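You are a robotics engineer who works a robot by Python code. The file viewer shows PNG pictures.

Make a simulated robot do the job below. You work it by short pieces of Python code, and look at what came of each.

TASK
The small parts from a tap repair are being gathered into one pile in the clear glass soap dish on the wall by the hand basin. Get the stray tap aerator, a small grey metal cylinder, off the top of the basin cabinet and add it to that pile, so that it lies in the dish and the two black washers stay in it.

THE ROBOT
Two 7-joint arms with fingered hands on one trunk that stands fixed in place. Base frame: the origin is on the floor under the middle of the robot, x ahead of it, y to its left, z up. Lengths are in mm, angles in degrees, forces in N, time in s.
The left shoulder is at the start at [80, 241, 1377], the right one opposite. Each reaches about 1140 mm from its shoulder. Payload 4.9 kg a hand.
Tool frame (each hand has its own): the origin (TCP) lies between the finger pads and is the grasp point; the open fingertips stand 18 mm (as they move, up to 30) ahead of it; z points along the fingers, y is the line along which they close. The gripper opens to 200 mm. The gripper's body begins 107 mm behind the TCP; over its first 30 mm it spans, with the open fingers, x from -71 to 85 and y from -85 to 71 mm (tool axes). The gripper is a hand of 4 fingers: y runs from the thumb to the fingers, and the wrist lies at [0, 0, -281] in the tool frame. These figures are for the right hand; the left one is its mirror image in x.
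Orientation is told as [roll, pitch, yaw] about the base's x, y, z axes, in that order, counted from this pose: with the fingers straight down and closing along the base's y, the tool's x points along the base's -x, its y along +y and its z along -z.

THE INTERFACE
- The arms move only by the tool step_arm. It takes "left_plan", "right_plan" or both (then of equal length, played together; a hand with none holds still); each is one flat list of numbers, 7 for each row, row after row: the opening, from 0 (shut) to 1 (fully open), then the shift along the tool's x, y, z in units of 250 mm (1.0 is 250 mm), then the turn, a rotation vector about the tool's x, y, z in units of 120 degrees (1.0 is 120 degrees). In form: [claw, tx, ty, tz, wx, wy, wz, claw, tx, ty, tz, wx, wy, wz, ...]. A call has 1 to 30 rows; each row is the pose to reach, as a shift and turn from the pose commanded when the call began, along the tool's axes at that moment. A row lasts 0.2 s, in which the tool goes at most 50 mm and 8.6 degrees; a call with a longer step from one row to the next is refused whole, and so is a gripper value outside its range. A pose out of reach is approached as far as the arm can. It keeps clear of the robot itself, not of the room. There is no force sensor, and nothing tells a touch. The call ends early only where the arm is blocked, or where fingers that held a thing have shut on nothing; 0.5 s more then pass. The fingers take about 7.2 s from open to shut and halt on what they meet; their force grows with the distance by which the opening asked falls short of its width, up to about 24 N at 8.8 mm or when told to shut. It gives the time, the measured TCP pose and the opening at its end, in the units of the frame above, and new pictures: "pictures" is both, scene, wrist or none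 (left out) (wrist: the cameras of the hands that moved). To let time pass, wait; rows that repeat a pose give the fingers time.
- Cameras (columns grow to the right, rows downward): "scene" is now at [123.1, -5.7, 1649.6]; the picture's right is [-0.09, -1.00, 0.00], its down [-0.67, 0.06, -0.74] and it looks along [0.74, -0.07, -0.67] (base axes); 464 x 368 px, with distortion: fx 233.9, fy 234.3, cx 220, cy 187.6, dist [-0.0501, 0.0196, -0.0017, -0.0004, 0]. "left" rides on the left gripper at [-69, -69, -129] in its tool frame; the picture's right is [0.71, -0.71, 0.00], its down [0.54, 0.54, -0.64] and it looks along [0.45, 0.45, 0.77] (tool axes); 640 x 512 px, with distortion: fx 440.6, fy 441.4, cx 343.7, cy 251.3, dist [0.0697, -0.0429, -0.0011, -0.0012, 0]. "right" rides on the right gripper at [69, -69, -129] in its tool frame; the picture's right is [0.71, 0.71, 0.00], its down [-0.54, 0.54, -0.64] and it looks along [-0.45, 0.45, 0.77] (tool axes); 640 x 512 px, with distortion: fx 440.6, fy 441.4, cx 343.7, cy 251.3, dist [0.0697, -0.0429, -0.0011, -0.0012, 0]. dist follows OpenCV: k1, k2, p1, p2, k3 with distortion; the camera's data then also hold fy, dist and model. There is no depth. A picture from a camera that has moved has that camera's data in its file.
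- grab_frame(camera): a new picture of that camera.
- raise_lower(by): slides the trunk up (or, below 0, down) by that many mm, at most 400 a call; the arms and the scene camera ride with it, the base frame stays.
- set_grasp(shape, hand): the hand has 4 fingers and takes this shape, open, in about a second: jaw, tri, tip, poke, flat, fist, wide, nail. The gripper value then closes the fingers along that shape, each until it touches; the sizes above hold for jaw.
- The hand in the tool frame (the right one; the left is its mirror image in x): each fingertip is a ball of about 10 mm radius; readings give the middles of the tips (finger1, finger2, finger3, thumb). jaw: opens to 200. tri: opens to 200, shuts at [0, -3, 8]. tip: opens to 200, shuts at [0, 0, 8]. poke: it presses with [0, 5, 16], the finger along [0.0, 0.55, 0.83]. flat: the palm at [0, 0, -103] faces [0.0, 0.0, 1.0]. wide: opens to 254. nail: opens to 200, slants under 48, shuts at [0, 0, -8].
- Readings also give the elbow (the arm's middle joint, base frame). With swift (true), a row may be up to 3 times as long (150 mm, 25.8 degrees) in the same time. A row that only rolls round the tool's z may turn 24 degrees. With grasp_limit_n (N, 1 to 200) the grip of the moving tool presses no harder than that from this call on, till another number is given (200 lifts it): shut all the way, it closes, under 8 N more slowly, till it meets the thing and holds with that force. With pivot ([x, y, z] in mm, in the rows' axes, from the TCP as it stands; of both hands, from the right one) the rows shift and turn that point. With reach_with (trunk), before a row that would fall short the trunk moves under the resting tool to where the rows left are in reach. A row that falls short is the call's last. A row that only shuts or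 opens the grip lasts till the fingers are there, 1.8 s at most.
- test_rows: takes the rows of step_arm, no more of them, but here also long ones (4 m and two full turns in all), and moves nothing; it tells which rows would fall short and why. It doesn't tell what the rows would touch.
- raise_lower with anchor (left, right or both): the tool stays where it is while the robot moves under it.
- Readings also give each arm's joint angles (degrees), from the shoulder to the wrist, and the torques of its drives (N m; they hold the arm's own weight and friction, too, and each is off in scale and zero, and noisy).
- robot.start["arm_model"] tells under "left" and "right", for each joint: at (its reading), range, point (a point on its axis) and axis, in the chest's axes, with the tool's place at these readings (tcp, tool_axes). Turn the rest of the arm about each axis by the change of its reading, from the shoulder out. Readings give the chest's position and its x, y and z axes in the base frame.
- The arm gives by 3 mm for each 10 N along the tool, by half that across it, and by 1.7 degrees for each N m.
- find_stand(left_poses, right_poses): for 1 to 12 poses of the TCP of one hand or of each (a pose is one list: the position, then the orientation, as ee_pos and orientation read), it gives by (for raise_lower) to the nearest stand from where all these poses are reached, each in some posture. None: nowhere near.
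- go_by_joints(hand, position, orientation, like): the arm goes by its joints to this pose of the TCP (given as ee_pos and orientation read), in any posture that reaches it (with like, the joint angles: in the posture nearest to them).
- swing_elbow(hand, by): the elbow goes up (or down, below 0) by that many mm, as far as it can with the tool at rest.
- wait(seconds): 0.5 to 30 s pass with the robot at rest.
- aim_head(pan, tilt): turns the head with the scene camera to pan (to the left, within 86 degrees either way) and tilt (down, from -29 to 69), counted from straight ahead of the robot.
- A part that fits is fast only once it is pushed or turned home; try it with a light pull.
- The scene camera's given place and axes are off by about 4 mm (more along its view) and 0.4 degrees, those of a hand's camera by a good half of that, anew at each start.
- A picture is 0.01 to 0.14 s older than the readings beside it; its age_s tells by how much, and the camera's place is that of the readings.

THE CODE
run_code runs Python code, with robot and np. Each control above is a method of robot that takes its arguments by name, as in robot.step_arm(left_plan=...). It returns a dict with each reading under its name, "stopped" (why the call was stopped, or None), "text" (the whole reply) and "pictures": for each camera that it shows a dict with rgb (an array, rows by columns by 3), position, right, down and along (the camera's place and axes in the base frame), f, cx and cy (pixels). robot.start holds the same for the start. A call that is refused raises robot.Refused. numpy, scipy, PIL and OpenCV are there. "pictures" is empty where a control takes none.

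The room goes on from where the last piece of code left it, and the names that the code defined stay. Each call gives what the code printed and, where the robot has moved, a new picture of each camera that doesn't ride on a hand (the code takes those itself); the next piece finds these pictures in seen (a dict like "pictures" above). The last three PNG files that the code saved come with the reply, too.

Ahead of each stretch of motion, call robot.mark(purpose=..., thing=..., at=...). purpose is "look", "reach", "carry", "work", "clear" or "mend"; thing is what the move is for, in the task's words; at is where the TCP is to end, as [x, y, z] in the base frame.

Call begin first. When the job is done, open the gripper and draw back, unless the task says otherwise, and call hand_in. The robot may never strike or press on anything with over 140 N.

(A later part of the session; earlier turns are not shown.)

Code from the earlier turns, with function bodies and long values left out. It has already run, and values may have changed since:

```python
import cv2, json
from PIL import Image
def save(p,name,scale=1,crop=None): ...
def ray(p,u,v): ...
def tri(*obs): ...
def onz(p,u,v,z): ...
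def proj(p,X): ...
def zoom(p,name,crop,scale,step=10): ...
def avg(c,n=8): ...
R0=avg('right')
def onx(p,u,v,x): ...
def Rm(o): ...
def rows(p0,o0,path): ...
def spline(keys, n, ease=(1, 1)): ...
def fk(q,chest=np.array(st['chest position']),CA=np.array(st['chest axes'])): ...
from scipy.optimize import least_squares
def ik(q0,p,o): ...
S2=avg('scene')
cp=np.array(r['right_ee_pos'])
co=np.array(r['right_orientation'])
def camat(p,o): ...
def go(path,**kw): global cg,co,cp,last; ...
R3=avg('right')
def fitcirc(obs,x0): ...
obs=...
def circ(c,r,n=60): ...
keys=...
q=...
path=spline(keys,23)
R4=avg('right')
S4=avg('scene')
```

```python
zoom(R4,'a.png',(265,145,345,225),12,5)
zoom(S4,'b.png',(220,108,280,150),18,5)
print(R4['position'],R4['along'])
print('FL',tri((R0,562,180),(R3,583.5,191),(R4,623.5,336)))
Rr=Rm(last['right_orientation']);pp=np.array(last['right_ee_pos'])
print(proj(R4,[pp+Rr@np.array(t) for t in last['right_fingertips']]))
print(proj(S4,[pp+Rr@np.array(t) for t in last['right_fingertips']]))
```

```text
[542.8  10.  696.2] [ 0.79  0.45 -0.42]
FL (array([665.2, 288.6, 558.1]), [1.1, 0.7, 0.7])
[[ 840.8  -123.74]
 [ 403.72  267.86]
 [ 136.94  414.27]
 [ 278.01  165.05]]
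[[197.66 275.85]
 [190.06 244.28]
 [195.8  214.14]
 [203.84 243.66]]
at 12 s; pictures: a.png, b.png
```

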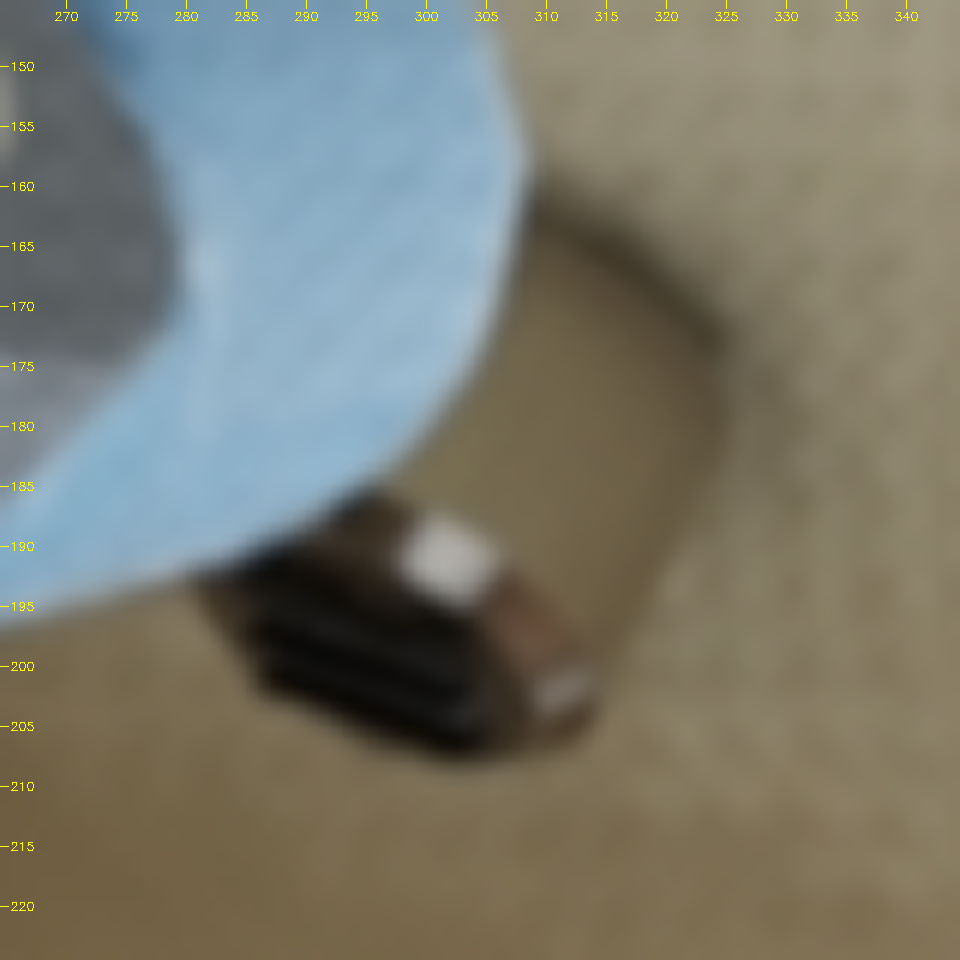

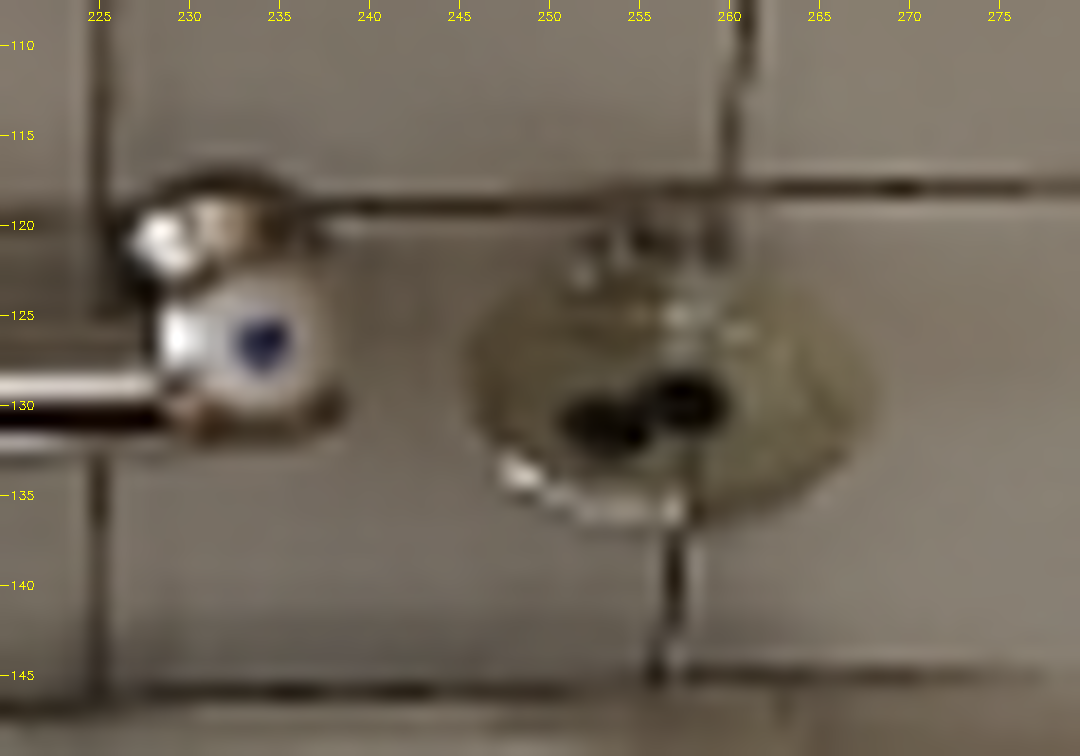

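```python
A,res=tri((R0,484,149.5),(R3,479.5,148.3),(R4,303.2,184));print(A,res)
print(tri((R0,484,149.5),(R3,479.5,148.3),(R4,303.2,184),(S2,196.6,234.7)))
print('top',onx(R4,297.5,197.5,A[0]),'base',onx(R4,309,170.5,A[0]))
def over(p,name,crop,scale,curves,step=10):
    zoom(p,name,crop,scale,step);im=np.array(Image.open(name))
    for i,c in enumerate(curves):
        uv=((proj(p,c)-crop[:2]+.5)*scale).astype(np.int32)
        cv2.polylines(im,[uv],False,[(0,255,0),(255,0,0),(0,255,255),(255,0,255)][i%4],1)
    Image.fromarray(im).save(name)
cs=[circ(A+[0,0,-10],11),circ(A+[0,0,10],11)]
over(R4,'a.png',(265,145,345,225),12,cs,5)
over(R3,'b.png',(455,125,505,175),16,cs,5)
def ball(p,c,r=10):
    d=c-p['position'];d/=np.linalg.norm(d);a=np.cross(d,[0,0,1]);a/=np.linalg.norm(a);b=np.cross(d,a);t=np.linspace(0,2*np.pi,40)[:,None]
    return c+r*(np.cos(t)*a+np.sin(t)*b)
over(R4,'c.png',(200,100,480,360),4,[ball(R4,pp+Rr@np.array(last['right_fingertips'][i])) for i in (1,3)])
for z in (555,559,563): print([onz(R4,u,v,z) for u,v in [(304,0),(400,108),(500,215),(610,326)]])
```

```text
[747.9  85.7 569.1] [0.2, 0.4, 0.6]
(array([748.5,  85.4, 569.9]), [0.9, 1.0, 1.2, 2.6])
top [747.9  87.  578.6] base [747.9  85.5 560. ]
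[array([671.1,  24.6, 555. ]), array([672.3,  81.1, 555. ]), array([672.5, 161. , 555. ]), array([670.3, 282.6, 555. ])]
[array([667.5,  24.2, 559. ]), array([668.6,  79.1, 559. ]), array([668.8, 156.7, 559. ]), array([666.7, 274.9, 559. ])]
[array([663.8,  23.8, 563. ]), array([664.9,  77.1, 563. ]), array([665.1, 152.5, 563. ]), array([663.1, 267.2, 563. ])]
at 12 s; pictures: a.png, b.png, c.png
```

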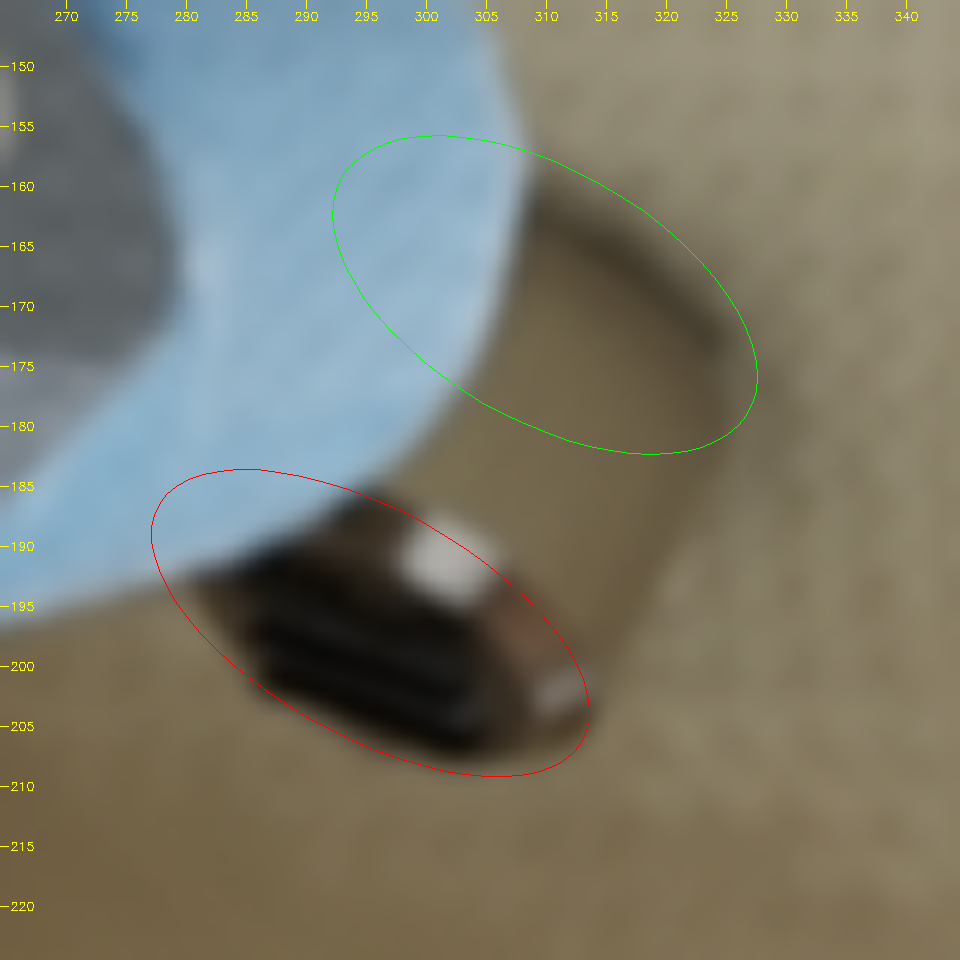

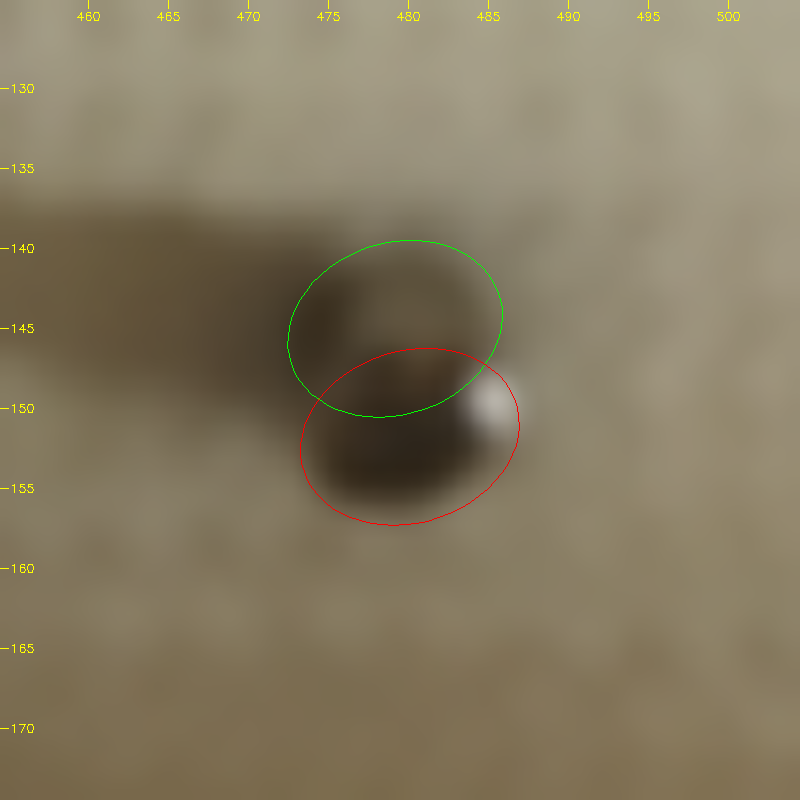

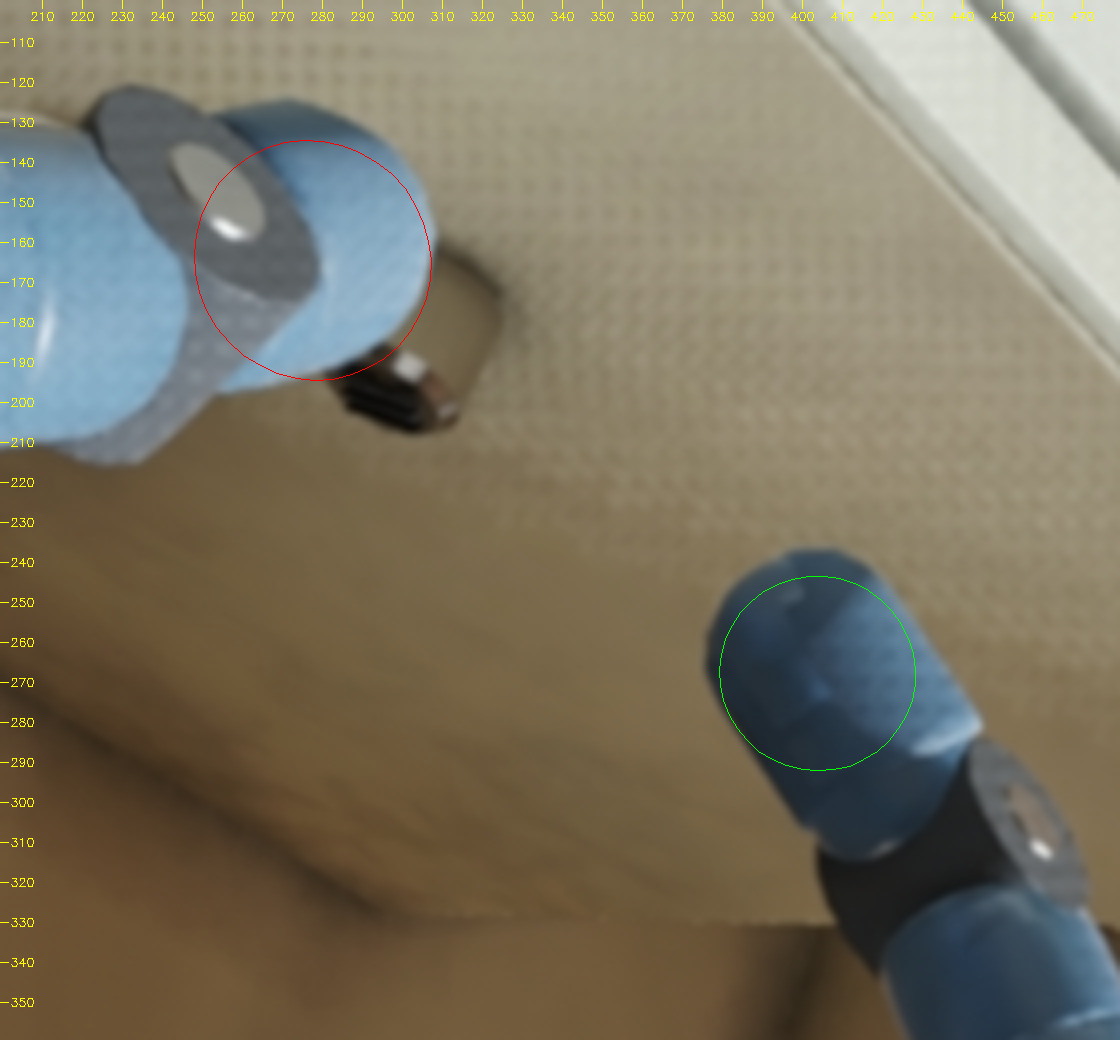

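```python
print([onx(R4,u,v,850) for u,v in [(172,445),(190,480),(200,505)]])
og=[0,-35,0]
pg=np.array([748,86,574.5])-Rm(og)@[0,0,8]
robot.mark(purpose='reach',thing='tap aerator',at=list(map(float,pg)))
r=go(spline([(cg,cp,co),(.21,[715,85,598],[0,-33.5,0]),(.19,pg,og)],7))
R5=avg('right')
def tips(r):
    Rr=Rm(r['right_orientation']);pp=np.array(r['right_ee_pos']);return np.array([pp+Rr@np.array(t) for t in r['right_fingertips']])
T=tips(r);print(T,(T[1]+T[3])/2)
A=np.array([748,86,569.5])
cs=[circ(A+[0,0,-9.5],10.5),circ(A+[0,0,9.5],10.5)]
save(R5,'a.png',2);over(R5,'b.png',(250,120,450,300),6,cs+[ball(R5,T[1]),ball(R5,T[3])])
```

```text
[array([850. , 129.7, 719.9]), array([850. , 151.9, 734.4]), array([850. , 166.2, 745.5])]
stopped None | cmd [743.41  86.   581.05] [  0. -35.   0.]
clock 14.0
right_ee_pos [745.0, 87.1, 582.1]
right_orientation [0.1, -35.1, 0.2]
right_gripper_width 38.0
right_shape tip
right_fingertips [[145.3, 0.2, -13.0], [-0.3, 28.6, 8.0], [-145.2, 0.3, -13.3], [0.7, -29.8, 8.4]]
right_joint angles [-55.7, 61.1, 134.6, 48.4, 115.0, 3.9, 58.5]
right_joint torques [1.6, 41.78, -6.22, -3.35, 0.11, -0.97, -0.04]
right_elbow [317.9, 55.2, 1136.2]
right joints allow a turn about the tool's z of [170.0, -300.0]
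chest position [6.6, 3.9, 1376.4]
[[618.65  86.84 509.19]
 [749.72 115.73 575.77]
 [856.15  87.76 676.47]
 [749.39  57.33 574.78]] [749.55  86.53 575.28]
at 14 s; pictures: scene, a.png, b.png
```

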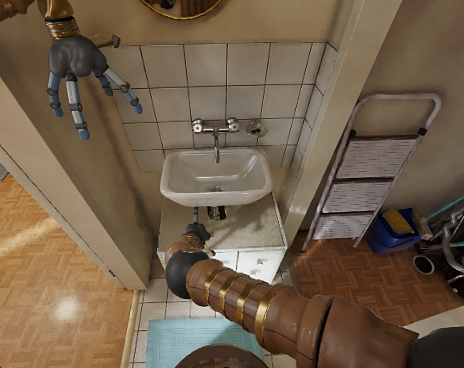

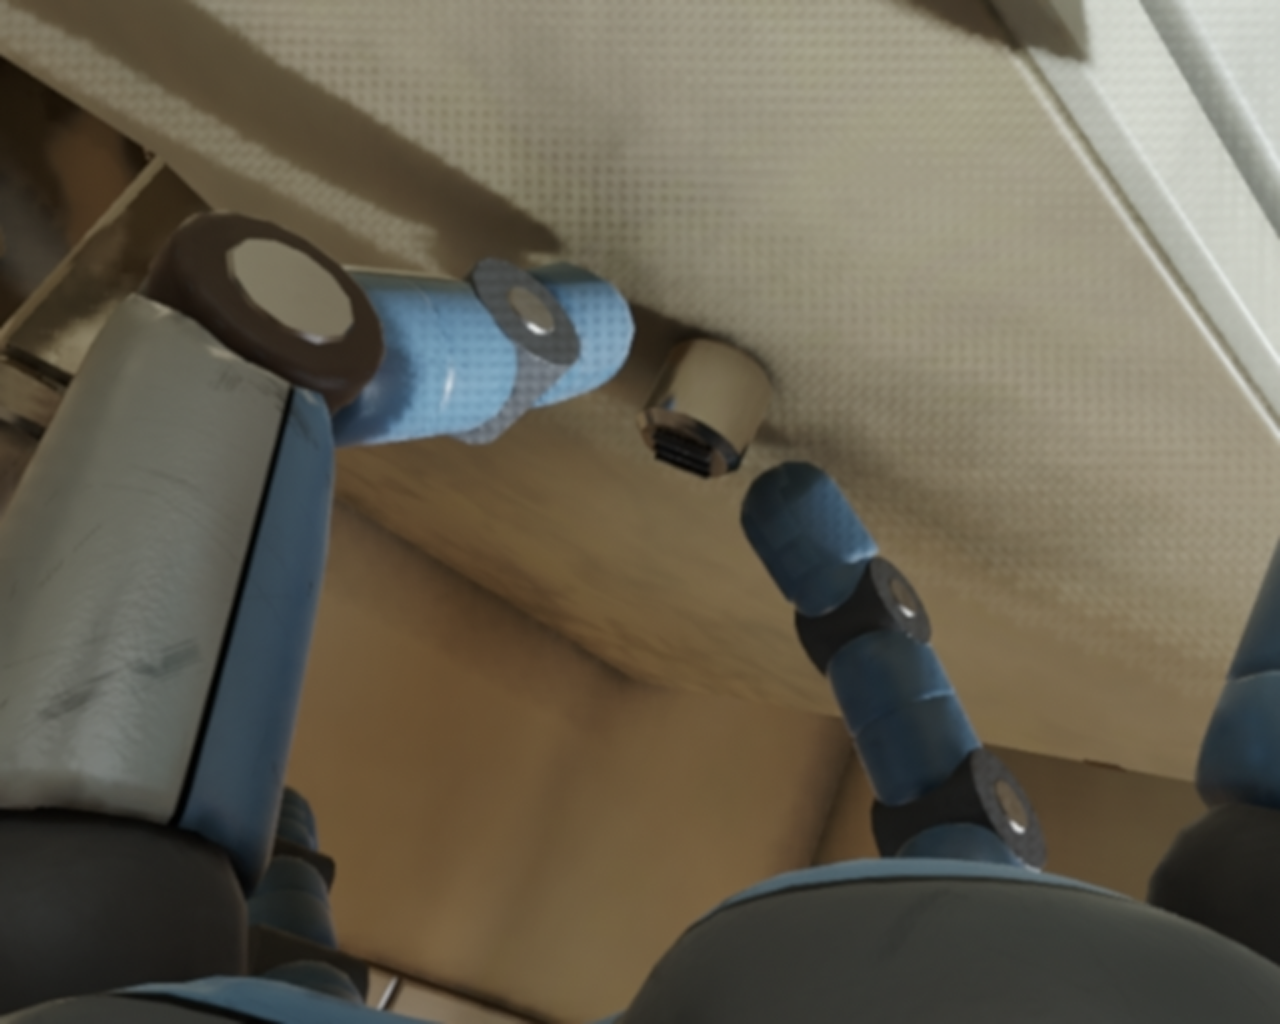

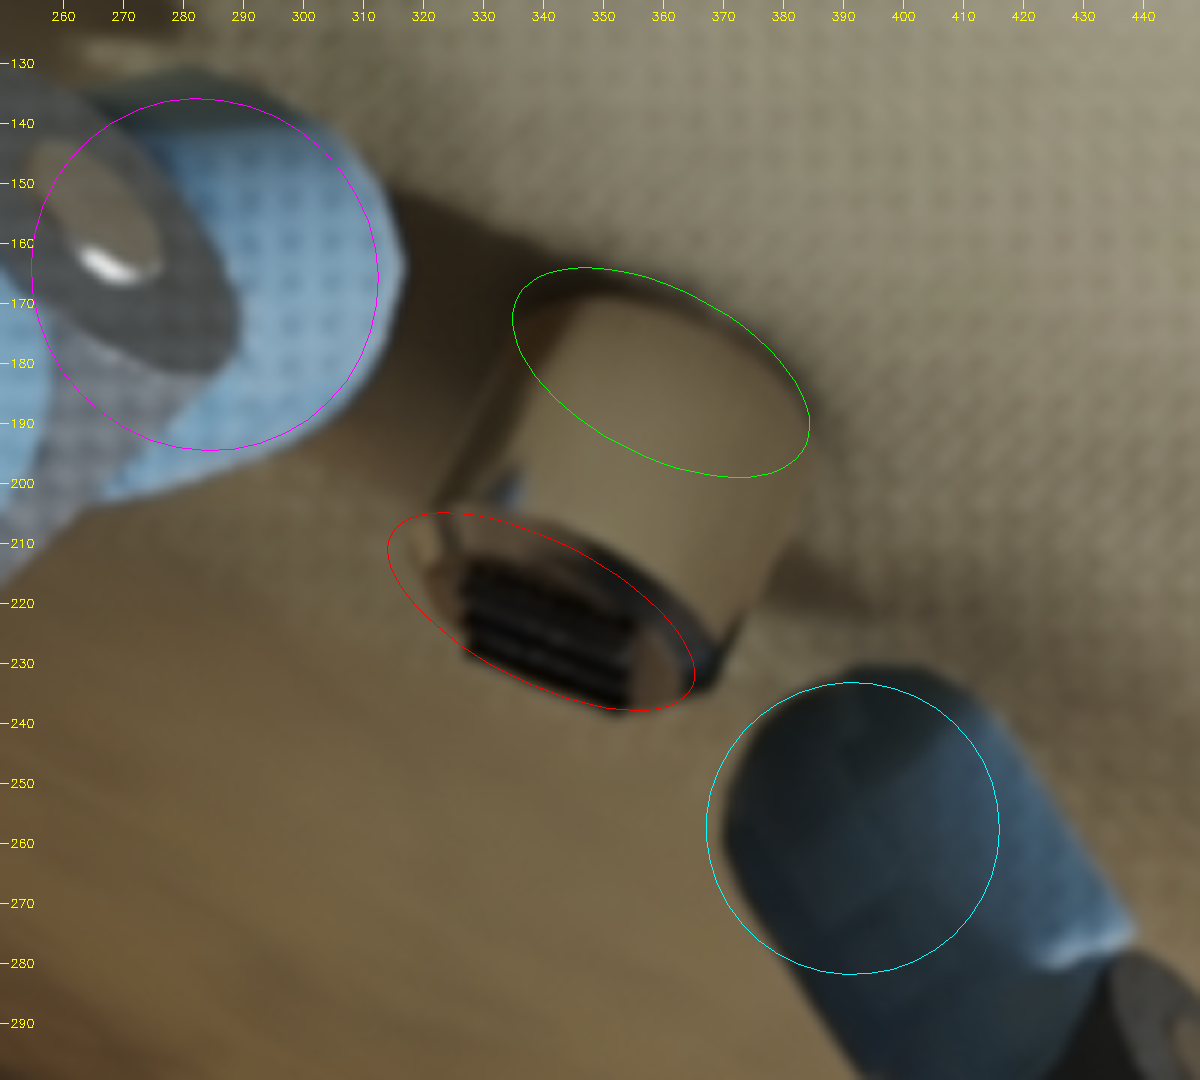

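```python
p1=cp+[-1.6,0,-2.0]
robot.mark(purpose='reach',thing='tap aerator',at=list(map(float,p1)))
r=go([(.16,p1,og),(0,p1,og)],grasp_limit_n=10)
R6=avg('right',4);T=tips(r);print(T,(T[1]+T[3])/2)
over(R6,'b.png',(250,120,450,300),6,cs+[ball(R6,T[1]),ball(R6,T[3])])
```

```text
stopped None | cmd [741.81  86.   579.05] [  0. -35.   0.]
clock 16.8
right_ee_pos [741.7, 86.4, 580.1]
right_orientation [0.1, -35.1, 0.2]
right_gripper_width 19.8
right_shape tip
right_fingertips [[126.9, -0.2, 0.5], [-0.5, 19.1, 8.1], [-124.5, 0.1, 2.4], [0.0, -18.5, 6.7]]
right_joint angles [-56.2, 60.6, 133.8, 48.5, 115.7, 4.2, 58.9]
right_joint torques [3.03, 42.32, -5.62, -2.66, 0.05, -1.17, -0.01]
right_elbow [316.1, 56.7, 1134.0]
right joints allow a turn about the tool's z of [170.0, -300.0]
chest position [6.3, 3.9, 1376.4]
[[638.17  85.84 506.72]
 [746.68 105.53 573.79]
 [844.94  86.86 649.72]
 [745.64  67.93 574.59]] [746.16  86.73 574.19]
at 17 s; pictures: scene, b.png
```

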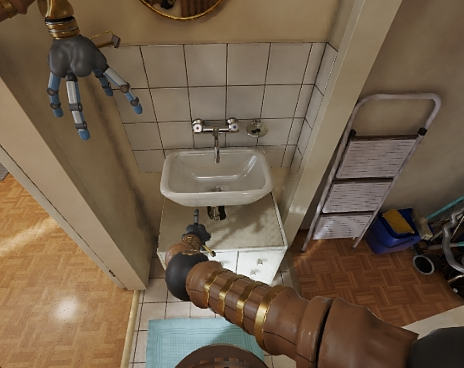

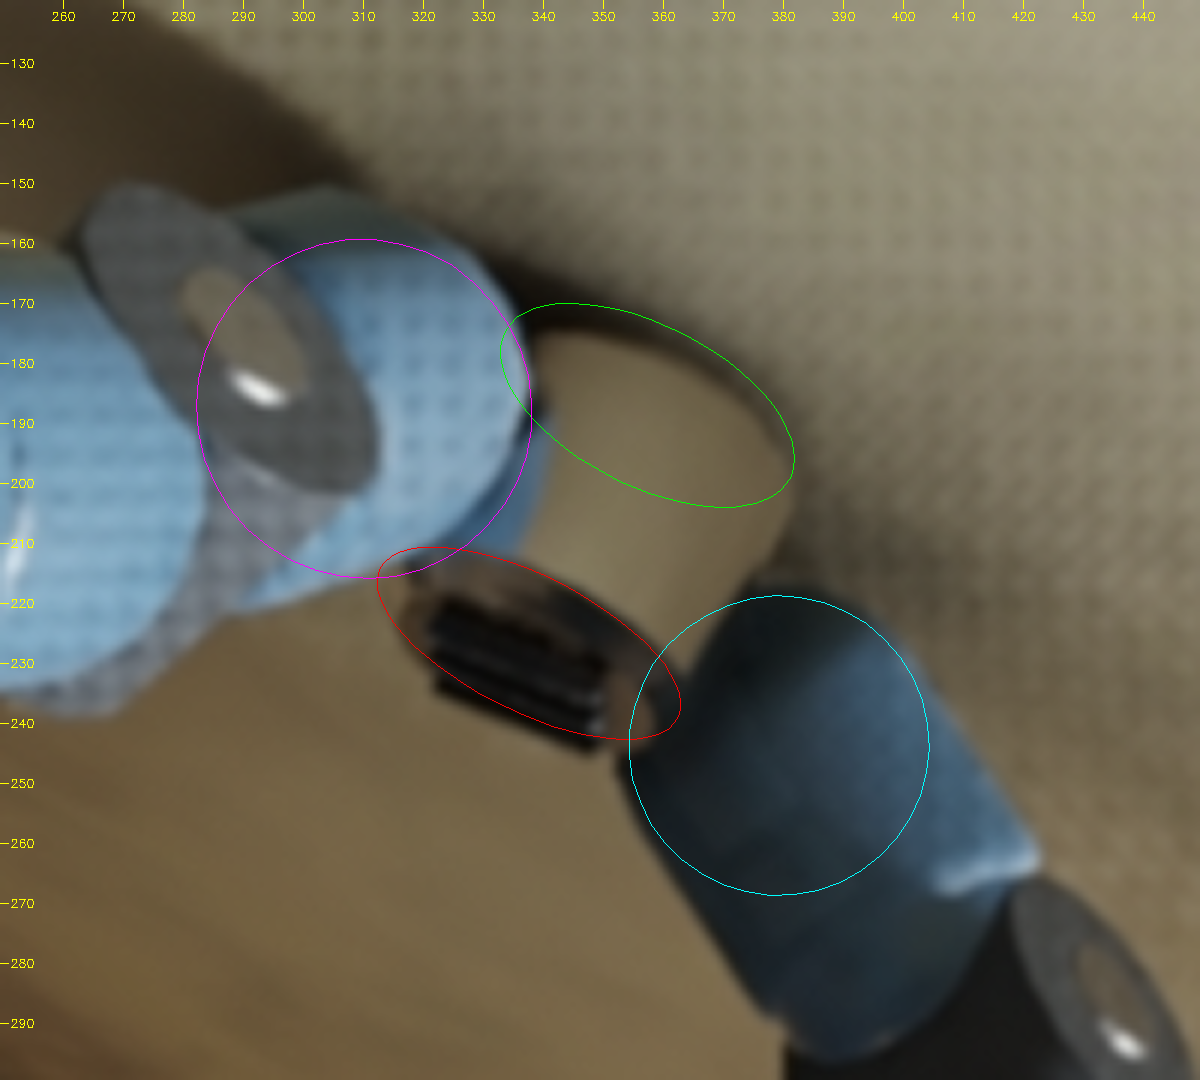

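```python
g=robot.grab_frame(camera='right');print(g['text'][:600]);save(g['pictures']['right'],'a.png',2)
def seg(a,b,r,n=6): return [(np.array(a)+(np.array(b)-np.array(a))*t,r) for t in np.linspace(0,1,n)]
def handpts(w=24):
    H=[]
    for s in (1,-1):
        H+=seg([0,s*w,8],[0,s*(w+15),-6],11,4)+[(np.array([0,s*(w+15),-6]),13)]+seg([0,s*(w+15),-6],[0,s*(w+45),-35],12)+[(np.array([0,s*(w+45),-35]),16)]+seg([0,s*(w+45),-35],[0,s*55,-110],14)
        H+=seg([s*145,0,-13],[s*55,0,-110],11)+seg([s*125,0,2],[s*55,0,-110],11)
    H+=[(np.array([69,-69,-129]),20),(np.array([0,0,-150]),75),(np.array([0,0,-281]),55)]
    return np.array([h[0] for h in H],float),np.array([h[1] for h in H],float)
DC=np.array([990,-213])
def dseg(X,a,b):
    a=np.array(a,float);b=np.array(b,float);t=np.clip((X-a)@(b-a)/((b-a)@(b-a)),0,1);return np.linalg.norm(X-a-t[:,None]*(b-a),axis=1)
def dbox(X,lo,hi): return np.linalg.norm(np.maximum(np.maximum(np.array(lo)-X,X-np.array(hi)),0),axis=1)
def clear(p,o,w=24):
    H,rad=handpts(w);X=p+H@Rm(o).T
    rz=np.c_[np.linalg.norm(X[:,:2]-DC,axis=1),X[:,2]]
    d=dict(dish=np.minimum(dseg(rz,[0,1024],[34,1024]),np.minimum(dseg(rz,[34,1024],[47,1044.5]),dseg(rz,[47,1044.5],[52,1044.5]))),
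      wall=1060-X[:,0],tap=np.minimum.reduce([dseg(X,[965,-104,1077],[1060,-104,1050])-26,dseg(X,[1000,-104,1055],[1000,50,1055])-15,dseg(X,[867,-27,985],[1000,-27,1020])-25]),
      jamb=dbox(X,[880,-600,0],[1100,-430,2000]),
      basin=np.minimum(dbox(X,[733,-275,810],[1060,230,900]),dbox(X,[790,-230,735],[1060,190,900])),cab=dbox(X,[665,-370,0],[1060,290,560]))
    return {k:round(float((v-rad).min()),1) for k,v in d.items()}
for th,yw in [(60,0),(55,20),(52,30),(48,35),(45,45),(42,45),(38,55)]:
    for xy in [(980,-219),(976,-213),(984,-216)]:
        o=[0,-th,yw]
        for z in np.arange(1036,1065,1.):
            p=np.array([*xy,z])-Rm(o)@[0,0,8];c=clear(p,o)
            if c['dish']>=2:break
        print(th,yw,xy,z,c)
```

```text
taken
60 0 (980, -219) 1053.0 {'dish': 2.5, 'wall': 11.7, 'tap': 9.2, 'jamb': 126.0, 'basin': 26.9, 'cab': 366.9}
60 0 (976, -213) 1053.0 {'dish': 2.5, 'wall': 15.7, 'tap': 5.9, 'jamb': 132.0, 'basin': 26.9, 'cab': 366.9}
60 0 (984, -216) 1053.0 {'dish': 2.6, 'wall': 7.7, 'tap': 4.8, 'jamb': 129.0, 'basin': 26.9, 'cab': 366.9}
55 20 (980, -219) 1052.0 {'dish': 2.5, 'wall': 6.2, 'tap': 32.9, 'jamb': 76.1, 'basin': 34.3, 'cab': 374.3}
55 20 (976, -213) 1052.0 {'dish': 2.2, 'wall': 10.2, 'tap': 30.4, 'jamb': 82.9, 'basin': 34.3, 'cab': 374.3}
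55 20 (984, -216) 1052.0 {'dish': 2.9, 'wall': 2.2, 'tap': 28.2, 'jamb': 78.4, 'basin': 34.3, 'cab': 374.3}
52 30 (980, -219) 1051.0 {'dish': 2.2, 'wall': 6.0, 'tap': 45.2, 'jamb': 56.0, 'basin': 38.7, 'cab': 378.7}
52 30 (976, -213) 1053.0 {'dish': 2.7, 'wall': 10.0, 'tap': 42.7, 'jamb': 62.0, 'basin': 40.7, 'cab': 380.7}
52 30 (984, -216) 1051.0 {'dish': 2.6, 'wall': 2.0, 'tap': 40.5, 'jamb': 59.0, 'basin': 38.7, 'cab': 378.7}
48 35 (980, -219) 1051.0 {'dish': 2.9, 'wall': 2.3, 'tap': 50.1, 'jamb': 49.6, 'basin': 46.9, 'cab': 386.3}
48 35 (976, -213) 1053.0 {'dish': 2.6, 'wall': 6.3, 'tap': 47.4, 'jamb': 55.6, 'basin': 48.4, 'cab': 388.3}
48 35 (984, -216) 1050.0 {'dish': 2.3, 'wall': -1.7, 'tap': 45.4, 'jamb': 52.6, 'basin': 45.6, 'cab': 385.3}
45 45 (980, -219) 1050.0 {'dish': 2.4, 'wall': 7.0, 'tap': 58.9, 'jamb': 25.0, 'basin': 55.5, 'cab': 391.3}
45 45 (976, -213) 1053.0 {'dish': 2.2, 'wall': 11.0, 'tap': 53.6, 'jamb': 32.2, 'basin': 57.6, 'cab': 394.3}
45 45 (984, -216) 1050.0 {'dish': 2.6, 'wall': 3.0, 'tap': 55.3, 'jamb': 25.4, 'basin': 55.2, 'cab': 391.3}
42 45 (980, -219) 1050.0 {'dish': 2.9, 'wall': 2.7, 'tap': 58.4, 'jamb': 27.9, 'basin': 60.9, 'cab': 397.6}
42 45 (976, -213) 1053.0 {'dish': 2.4, 'wall': 6.7, 'tap': 53.1, 'jamb': 35.0, 'basin': 63.1, 'cab': 400.6}
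42 45 (984, -216) 1049.0 {'dish': 2.2, 'wall': -1.3, 'tap': 55.0, 'jamb': 28.9, 'basin': 59.5, 'cab': 396.6}
38 55 (980, -219) 1050.0 {'dish': 2.8, 'wall': 10.9, 'tap': 43.7, 'jamb': 10.3, 'basin': 71.6, 'cab': 406.3}
38 55 (976, -213) 1053.0 {'dish': 2.2, 'wall': 14.9, 'tap': 42.8, 'jamb': 16.5, 'basin': 72.6, 'cab': 409.3}
38 55 (984, -216) 1049.0 {'dish': 2.7, 'wall': 6.9, 'tap': 42.5, 'jamb': 13.3, 'basin': 69.7, 'cab': 405.3}
at 17 s; pictures: a.png
```

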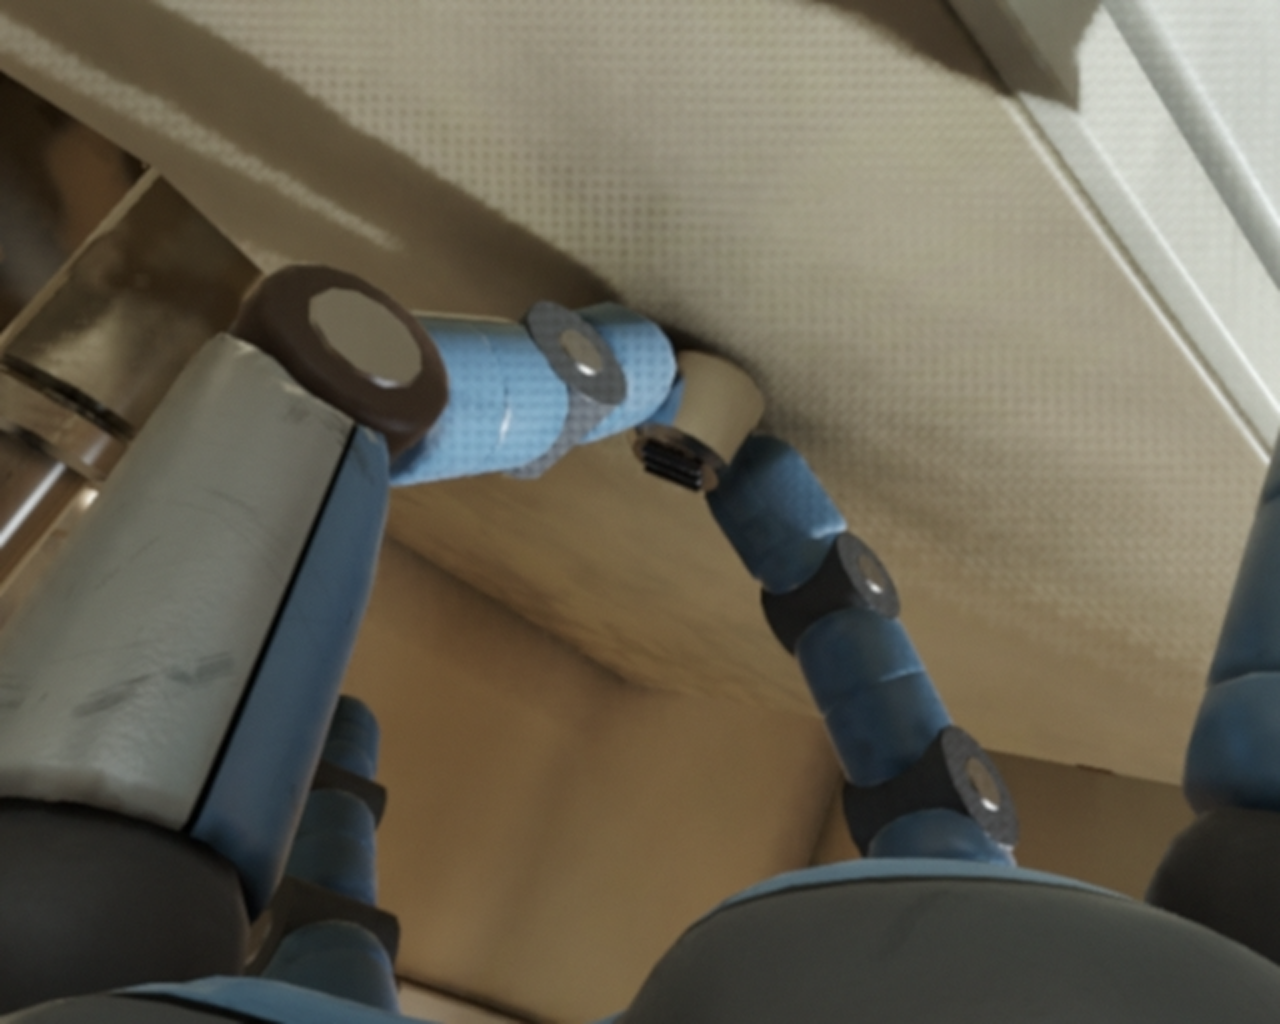

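```python
TC=dict(R0,position=np.array([69,-69,-129.]),right=np.array([.7071,.7071,0]),down=np.array([-.5417,.5417,-.6428]),along=np.array([-.4545,.4545,.766]))
for x in (10,12,14):
    print(x,[onx(TC,u/2,v/2,x) for u,v in [(872,570),(987,785),(582,352),(365,338)]])
curves=[]
for c,r_ in [((0,-19,8),10),((0,-32,-3),11),((0,-58,-34),13),((0,19,8),10),((0,32,-3),11),((0,58,-34),13)]:
    d=np.array(c)-TC['position'];d/=np.linalg.norm(d);a=np.cross(d,[0,0,1]);a/=np.linalg.norm(a);b=np.cross(d,a);t=np.linspace(0,2*np.pi,40)[:,None]
    curves.append(np.array(c)+r_*(np.cos(t)*a+np.sin(t)*b))
over(dict(TC,rgb=R6['rgb']),'a.png',(80,100,560,460),3,curves,20)
print('jamb',onz(S4,287,246,0),onz(S4,300,228,0))
def ony(p,u,v,y):
    o,d=ray(p,u,v);return (o+d*(y-o[1])/d[1]).round(1)
for y in (-430,-440,-450):print(y,ony(R0,200,85,y),ony(R0,100,232,y),ony(S4,312,140,y),ony(S4,340,66,y))
```

```text
10 [array([10. , 40.1, -7.4]), array([ 10. ,  62.3, -43.5]), array([ 10. , -32.3, -13.4]), array([ 10. , -59.4, -43.5])]
12 [array([ 12. ,  36.4, -11.6]), array([ 12. ,  57.9, -46.4]), array([ 12. , -33.5, -17.3]), array([ 12. , -59.7, -46.4])]
14 [array([ 14. ,  32.7, -15.7]), array([ 14. ,  53.4, -49.3]), array([ 14. , -34.7, -21.2]), array([ 14. , -60.1, -49.3])]
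jamb [ 951.8 -568.6    0. ] [1106.5 -715.1    0. ]
-430 [1167.2 -430.   365.3] [1156.1 -430.   964.9] [ 895.3 -430.  1048.5] [ 883.1 -430.  1351.3]
-440 [ 990.7 -440.   735.9] [ 983.2 -440.  1133.6] [ 913.4 -440.  1034.7] [ 900.9 -440.  1344.5]
-450 [ 814.1 -450.  1106.6] [ 810.4 -450.  1302.4] [ 931.5 -450.  1021. ] [ 918.7 -450.  1337.8]
at 17 s; pictures: a.png
```

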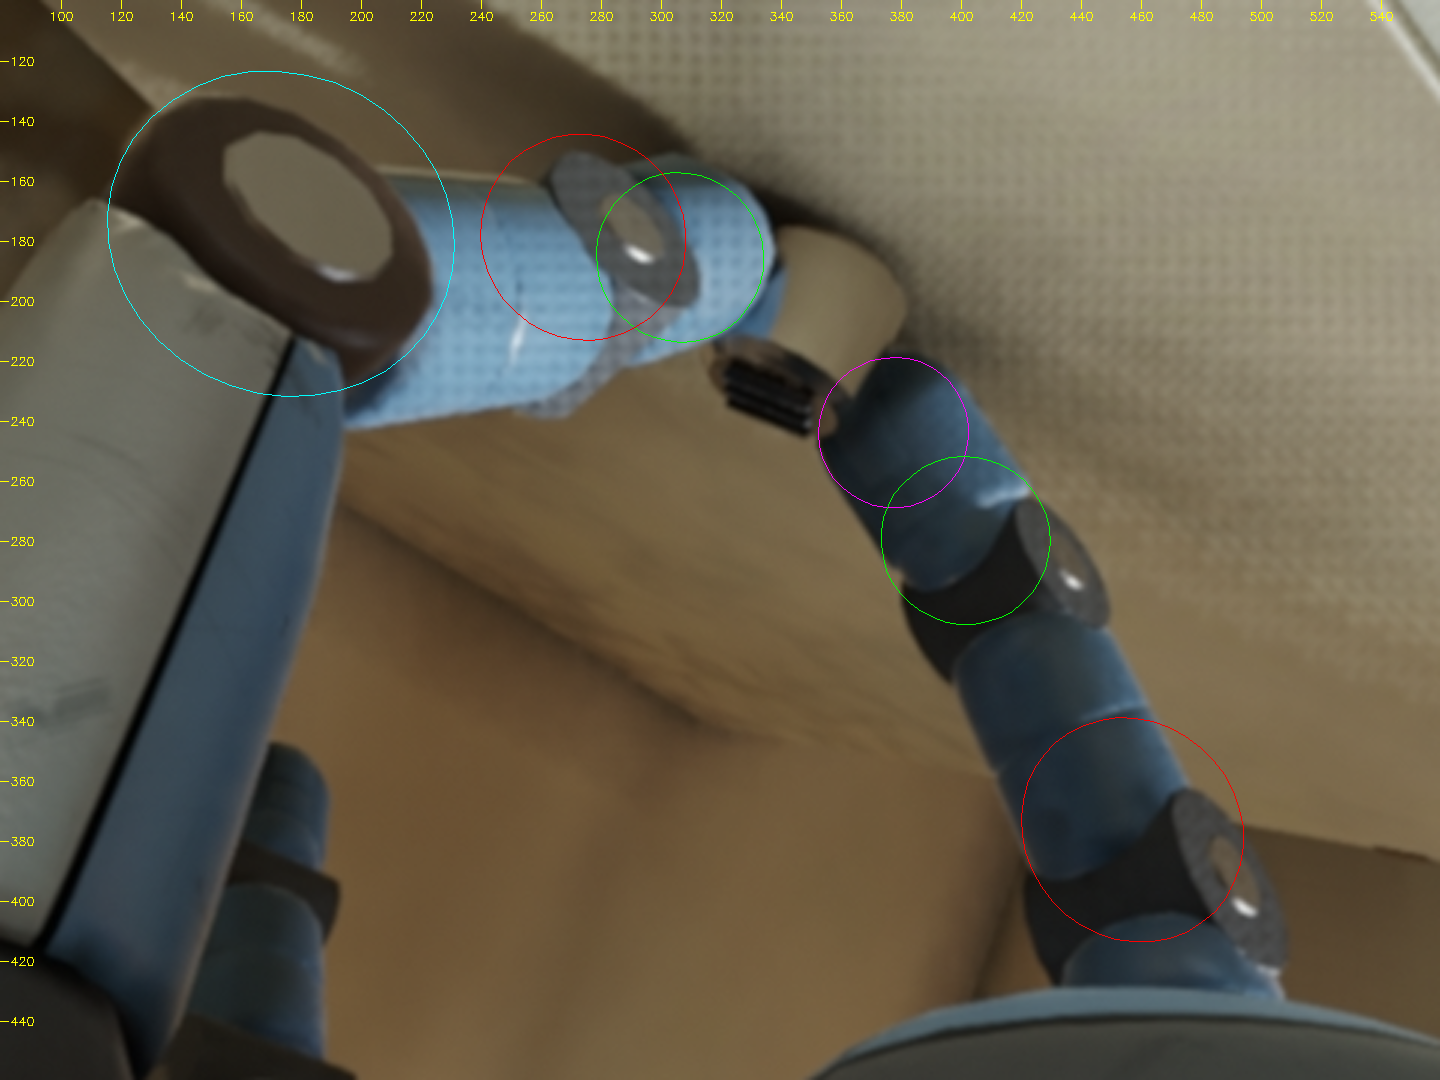

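```python
def handpts(w=23.5):
    H=[]
    for s in (1,-1):
        a,b,c=[0,s*w,8],[0,s*(w+15),-14],[0,s*(w+39),-46]
        H+=seg(a,b,10.5,6)+[(np.array(b),12.5)]+seg(b,c,11,8)+[(np.array(c),14)]+seg(c,[0,s*55,-110],13)
        H+=seg([s*145,0,-13],[s*55,0,-110],11)+seg([s*125,0,2],[s*55,0,-110],11)
    H+=[(np.array([69,-69,-129]),20),(np.array([0,0,-150]),75),(np.array([0,0,-281]),55)]
    return np.array([h[0] for h in H],float),np.array([h[1] for h in H],float)
res=[]
for th,yw in [(60,10),(58,20),(55,30),(52,35),(50,40),(48,45),(45,48)]:
    for xy in [(980,-219),(977,-216),(984,-216),(980,-224)]:
        o=[0,-th,yw]
        for z in np.arange(1034,1065,.5):
            p=np.array([*xy,z])-Rm(o)@[0,0,8];c=clear(p,o,23.5)
            if c['dish']>=1.5:break
        print(th,yw,xy,z,c)
op=np.array([0,-53,35.])
pp_=np.array([968,-222,1082])-Rm(op)@[0,0,8]
keys=[(0,cp,co),(0,cp+[-4,0,18],co),(0,[668,76,625],[0,-30,0]),(0,[608,36,668],[0,-22,0]),(0,[560,-60,765],[0,-13,3]),(0,[562,-150,900],[0,-14,10]),(0,[660,-215,1040],[0,-28,20]),(0,[830,-232,1098],[0,-46,30]),(0,pp_,op)]
path=spline(keys,30)
q=np.array(last['right_joint angles']);pv=cp
for i,(g,p,o) in enumerate(path):
    q=ik(q,p,o);F=fk(q)[0];c=clear(p,o)
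    print(i,p.round(),o.round(),round(np.linalg.norm(p-pv)),q.round(),F[3].round(),{k:v for k,v in c.items() if v<50});pv=p
print(robot.test_rows(right_plan=rows(cp,co,path))['text'])
```

```text
60 10 (980, -219) 1049.5 {'dish': 1.8, 'wall': 12.6, 'tap': 34.5, 'jamb': 102.8, 'basin': 23.4, 'cab': 363.4}
60 10 (977, -216) 1048.5 {'dish': 1.5, 'wall': 15.6, 'tap': 33.8, 'jamb': 106.6, 'basin': 22.4, 'cab': 362.4}
60 10 (984, -216) 1047.5 {'dish': 1.5, 'wall': 8.6, 'tap': 29.8, 'jamb': 104.4, 'basin': 21.4, 'cab': 361.4}
60 10 (980, -224) 1051.5 {'dish': 1.5, 'wall': 12.6, 'tap': 38.7, 'jamb': 98.0, 'basin': 25.4, 'cab': 365.4}
58 20 (980, -219) 1048.5 {'dish': 1.8, 'wall': 11.5, 'tap': 47.3, 'jamb': 76.0, 'basin': 25.7, 'cab': 365.7}
58 20 (977, -216) 1048.5 {'dish': 1.6, 'wall': 14.5, 'tap': 46.6, 'jamb': 79.6, 'basin': 25.7, 'cab': 365.7}
58 20 (984, -216) 1047.0 {'dish': 1.7, 'wall': 7.5, 'tap': 42.6, 'jamb': 78.2, 'basin': 24.2, 'cab': 364.2}
58 20 (980, -224) 1051.0 {'dish': 1.8, 'wall': 11.5, 'tap': 51.5, 'jamb': 71.1, 'basin': 28.2, 'cab': 368.2}
55 30 (980, -219) 1046.5 {'dish': 1.6, 'wall': 11.2, 'tap': 56.0, 'jamb': 55.3, 'basin': 28.8, 'cab': 368.8}
55 30 (977, -216) 1048.5 {'dish': 1.6, 'wall': 14.2, 'tap': 53.5, 'jamb': 58.3, 'basin': 30.8, 'cab': 370.8}
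55 30 (984, -216) 1046.0 {'dish': 1.6, 'wall': 7.2, 'tap': 52.5, 'jamb': 58.3, 'basin': 28.3, 'cab': 368.3}
55 30 (980, -224) 1049.5 {'dish': 1.6, 'wall': 11.2, 'tap': 60.3, 'jamb': 50.3, 'basin': 31.8, 'cab': 371.8}
52 35 (980, -219) 1046.5 {'dish': 1.8, 'wall': 9.4, 'tap': 58.8, 'jamb': 48.2, 'basin': 34.4, 'cab': 374.2}
52 35 (977, -216) 1048.5 {'dish': 1.5, 'wall': 12.4, 'tap': 56.3, 'jamb': 51.2, 'basin': 36.2, 'cab': 376.2}
52 35 (984, -216) 1045.0 {'dish': 1.6, 'wall': 5.4, 'tap': 55.4, 'jamb': 51.2, 'basin': 32.7, 'cab': 372.7}
52 35 (980, -224) 1048.5 {'dish': 1.8, 'wall': 9.4, 'tap': 63.3, 'jamb': 43.2, 'basin': 37.2, 'cab': 376.2}
50 40 (980, -219) 1046.5 {'dish': 1.8, 'wall': 9.9, 'tap': 61.8, 'jamb': 42.2, 'basin': 40.0, 'cab': 377.9}
50 40 (977, -216) 1049.0 {'dish': 1.8, 'wall': 12.9, 'tap': 59.3, 'jamb': 45.2, 'basin': 41.6, 'cab': 380.4}
50 40 (984, -216) 1044.5 {'dish': 1.7, 'wall': 5.9, 'tap': 58.4, 'jamb': 42.2, 'basin': 37.3, 'cab': 375.9}
50 40 (980, -224) 1047.5 {'dish': 1.8, 'wall': 9.9, 'tap': 66.5, 'jamb': 37.2, 'basin': 42.5, 'cab': 378.9}
48 45 (980, -219) 1046.5 {'dish': 1.8, 'wall': 11.4, 'tap': 64.9, 'jamb': 23.7, 'basin': 46.8, 'cab': 381.8}
48 45 (977, -216) 1049.0 {'dish': 1.7, 'wall': 14.4, 'tap': 62.4, 'jamb': 27.9, 'basin': 48.0, 'cab': 384.3}
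48 45 (984, -216) 1044.0 {'dish': 1.6, 'wall': 7.4, 'tap': 61.5, 'jamb': 23.4, 'basin': 43.4, 'cab': 379.3}
48 45 (980, -224) 1046.5 {'dish': 1.7, 'wall': 11.4, 'tap': 68.0, 'jamb': 20.0, 'basin': 47.7, 'cab': 381.8}
45 48 (980, -219) 1046.0 {'dish': 1.7, 'wall': 10.3, 'tap': 57.6, 'jamb': 14.6, 'basin': 52.2, 'cab': 387.3}
45 48 (977, -216) 1049.0 {'dish': 1.8, 'wall': 13.3, 'tap': 57.8, 'jamb': 18.8, 'basin': 54.6, 'cab': 390.3}
45 48 (984, -216) 1043.5 {'dish': 1.6, 'wall': 6.3, 'tap': 54.9, 'jamb': 15.2, 'basin': 49.2, 'cab': 384.8}
45 48 (980, -224) 1045.5 {'dish': 1.7, 'wall': 10.3, 'tap': 60.1, 'jamb': 10.4, 'basin': 52.9, 'cab': 386.8}
0 [741.  86. 585.] [  0. -35.   0.] 6 [-53.  63. 141.  47. 111.   1.  55.] [ 333.   48. 1146.] {'basin': 31.4, 'cab': 7.8}
1 [737.  86. 598.] [  0. -35.   0.] 14 [-58.  63. 134.  52. 118.   5.  56.] [ 310.   66. 1146.] {'basin': 20.8, 'cab': 18.2}
2 [720.  84. 609.] [  0. -34.   0.] 20 [-63.  63. 130.  58. 126.  10.  55.] [ 282.   86. 1147.] {'basin': 12.9, 'cab': 31.8}
3 [685.  80. 619.] [  0. -32.   0.] 36 [-69.  64. 130.  67. 131.  16.  53.] [ 250.  109. 1155.] {'basin': 15.2, 'cab': 41.2}
4 [652.  70. 634.] [  0. -28.   0.] 37 [-73.  66. 130.  75. 133.  22.  51.] [ 227.  128. 1170.] {'basin': 15.6}
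5 [622.  50. 654.] [  0. -24.   0.] 41 [-75.  69. 131.  83. 133.  29.  49.] [ 215.  143. 1190.] {'basin': 30.8}
6 [601.  27. 677.] [  0. -21.   0.] 39 [-76.  71. 131.  90. 133.  35.  46.] [ 212.  153. 1209.] {'basin': 47.1}
7 [583.   1. 702.] [  0. -17.   1.] 41 [-76.  74. 131.  97. 132.  41.  43.] [ 214.  159. 1226.] {'basin': 43.6}
8 [568. -27. 729.] [  0. -15.   2.] 42 [-75.  76. 130. 103. 130.  47.  39.] [ 219.  163. 1242.] {'basin': 31.5}
9 [560. -54. 758.] [  0. -13.   3.] 40 [-75.  77. 128. 108. 129.  52.  35.] [ 226.  164. 1254.] {'basin': 24.2}
10 [560. -78. 788.] [  0. -13.   4.] 39 [-74.  78. 126. 113. 129.  56.  31.] [ 232.  165. 1264.] {'basin': 23.9}
11 [ 560. -102.  822.] [  0. -13.   6.] 41 [-73.  80. 123. 117. 129.  60.  26.] [ 241.  164. 1275.] {'basin': 24.1}
12 [ 561. -124.  856.] [  0. -13.   7.] 41 [-72.  81. 120. 121. 128.  65.  21.] [ 251.  163. 1286.] {'basin': 24.4}
13 [ 562. -144.  890.] [  0. -14.   9.] 39 [-70.  82. 117. 124. 126.  69.  17.] [ 262.  160. 1297.] {'basin': 40.5}
14 [ 566. -162.  923.] [  0. -15.  11.] 38 [-69.  83. 113. 127. 125.  72.  12.] [ 276.  156. 1309.] {}
15 [ 582. -179.  958.] [  0. -17.  14.] 42 [-66.  84. 110. 128. 124.  75.   8.] [ 294.  148. 1320.] {}
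16 [ 606. -195.  991.] [  0. -21.  16.] 44 [-63.  86. 106. 128. 125.  79.   3.] [ 317.  136. 1332.] {}
17 [ 635. -208. 1020.] [  0. -25.  18.] 43 [-60.  87. 103. 127. 126.  81.  -1.] [ 340.  122. 1342.] {}
18 [ 663. -216. 1042.] [  0. -28.  20.] 37 [-56.  88. 101. 126. 127.  83.  -4.] [ 360.  108. 1350.] {}
19 [ 695. -221. 1060.] [  0. -32.  23.] 37 [-53.  88. 100. 123. 129.  85.  -6.] [ 379.   91. 1357.] {}
20 [ 733. -226. 1077.] [  0. -37.  25.] 42 [-50.  89. 100. 119. 132.  86.  -8.] [ 400.   72. 1363.] {}
21 [ 773. -230. 1090.] [  0. -41.  27.] 43 [-46.  90. 100. 114. 135.  87. -10.] [ 421.   50. 1367.] {}
22 [ 813. -232. 1097.] [  0. -45.  29.] 40 [-42.  90. 100. 108. 138.  87. -11.] [ 439.   27. 1368.] {}
23 [ 848. -232. 1098.] [  0. -47.  31.] 36 [-39.  89. 101. 102. 140.  86. -11.] [ 453.    7. 1365.] {}
24 [ 880. -231. 1097.] [  0. -49.  32.] 32 [-36.  89. 101.  96. 142.  85. -10.] [ 465.  -13. 1362.] {}
25 [ 909. -230. 1096.] [  0. -51.  33.] 28 [-33.  89. 102.  91. 143.  83. -10.] [ 475.  -31. 1358.] {'dish': 39.5}
26 [ 932. -228. 1093.] [  0. -52.  34.] 23 [-31.  88. 102.  86. 144.  82.  -9.] [ 483.  -46. 1354.] {'dish': 33.0}
27 [ 949. -227. 1090.] [  0. -53.  35.] 17 [-29.  88. 102.  82. 144.  80.  -8.] [ 488.  -58. 1350.] {'dish': 30.1, 'wall': 36.1, 'jamb': 45.1}
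28 [ 959. -226. 1088.] [  0. -53.  35.] 11 [-28.  87. 102.  79. 144.  79.  -8.] [ 491.  -66. 1348.] {'dish': 28.4, 'wall': 26.5, 'jamb': 44.7}
29 [ 963. -226. 1087.] [  0. -53.  35.] 4 [-28.  87. 102.  78. 144.  79.  -8.] [ 492.  -69. 1347.] {'dish': 28.2, 'wall': 23.3, 'jamb': 44.9}
every row is in reach
right fingertips at the last pose, as now bent (base frame): [[900.0, -270.0, 986.0], [956.0, -208.0, 1084.0], [1023.0, -183.0, 1187.0], [976.0, -238.0, 1084.0]]
at 17 s; pictures: scene
```

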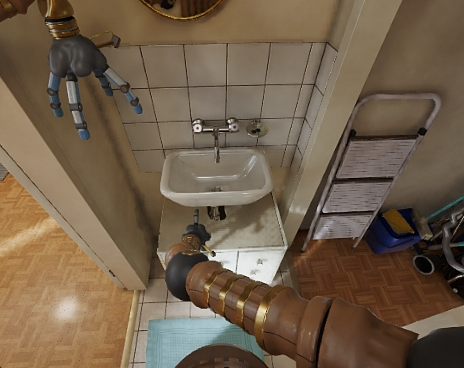

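```python
robot.mark(purpose='carry',thing='tap aerator',at=list(map(float,pp_)))
r=go([(0,cp+[-1,0,6],co),(0,cp+[-5,0,14],co),(0,cp+[-15,-1,22],[0,-34.5,0]),(0,cp+[-30,-3,28],[0,-33.5,0]),(0,cp+[-42,-4,32],[0,-32.5,0])])
R7=avg('right',4);save(R7,'a.png',2)
```

```text
stopped None | cmd [699.81  82.   611.05] [  0.  -32.5   0. ]
clock 19.0
right_ee_pos [698.3, 80.9, 612.2]
right_orientation [0.1, -32.7, -0.2]
right_gripper_width 18.9
right_shape tip
right_fingertips [[122.8, -0.9, 2.7], [-0.5, 19.1, 8.1], [-123.4, -0.9, 2.9], [0.0, -18.0, 7.7]]
right_joint angles [-69.7, 60.8, 125.8, 65.1, 131.4, 16.9, 57.5]
right_joint torques [2.34, 39.04, -7.76, 2.5, 0.19, -1.05, 0.01]
right_elbow [241.8, 101.4, 1137.3]
right joints allow a turn about the tool's z of [170.0, -300.0]
chest position [6.2, 4.0, 1376.4]
at 19 s; pictures: scene, a.png
```

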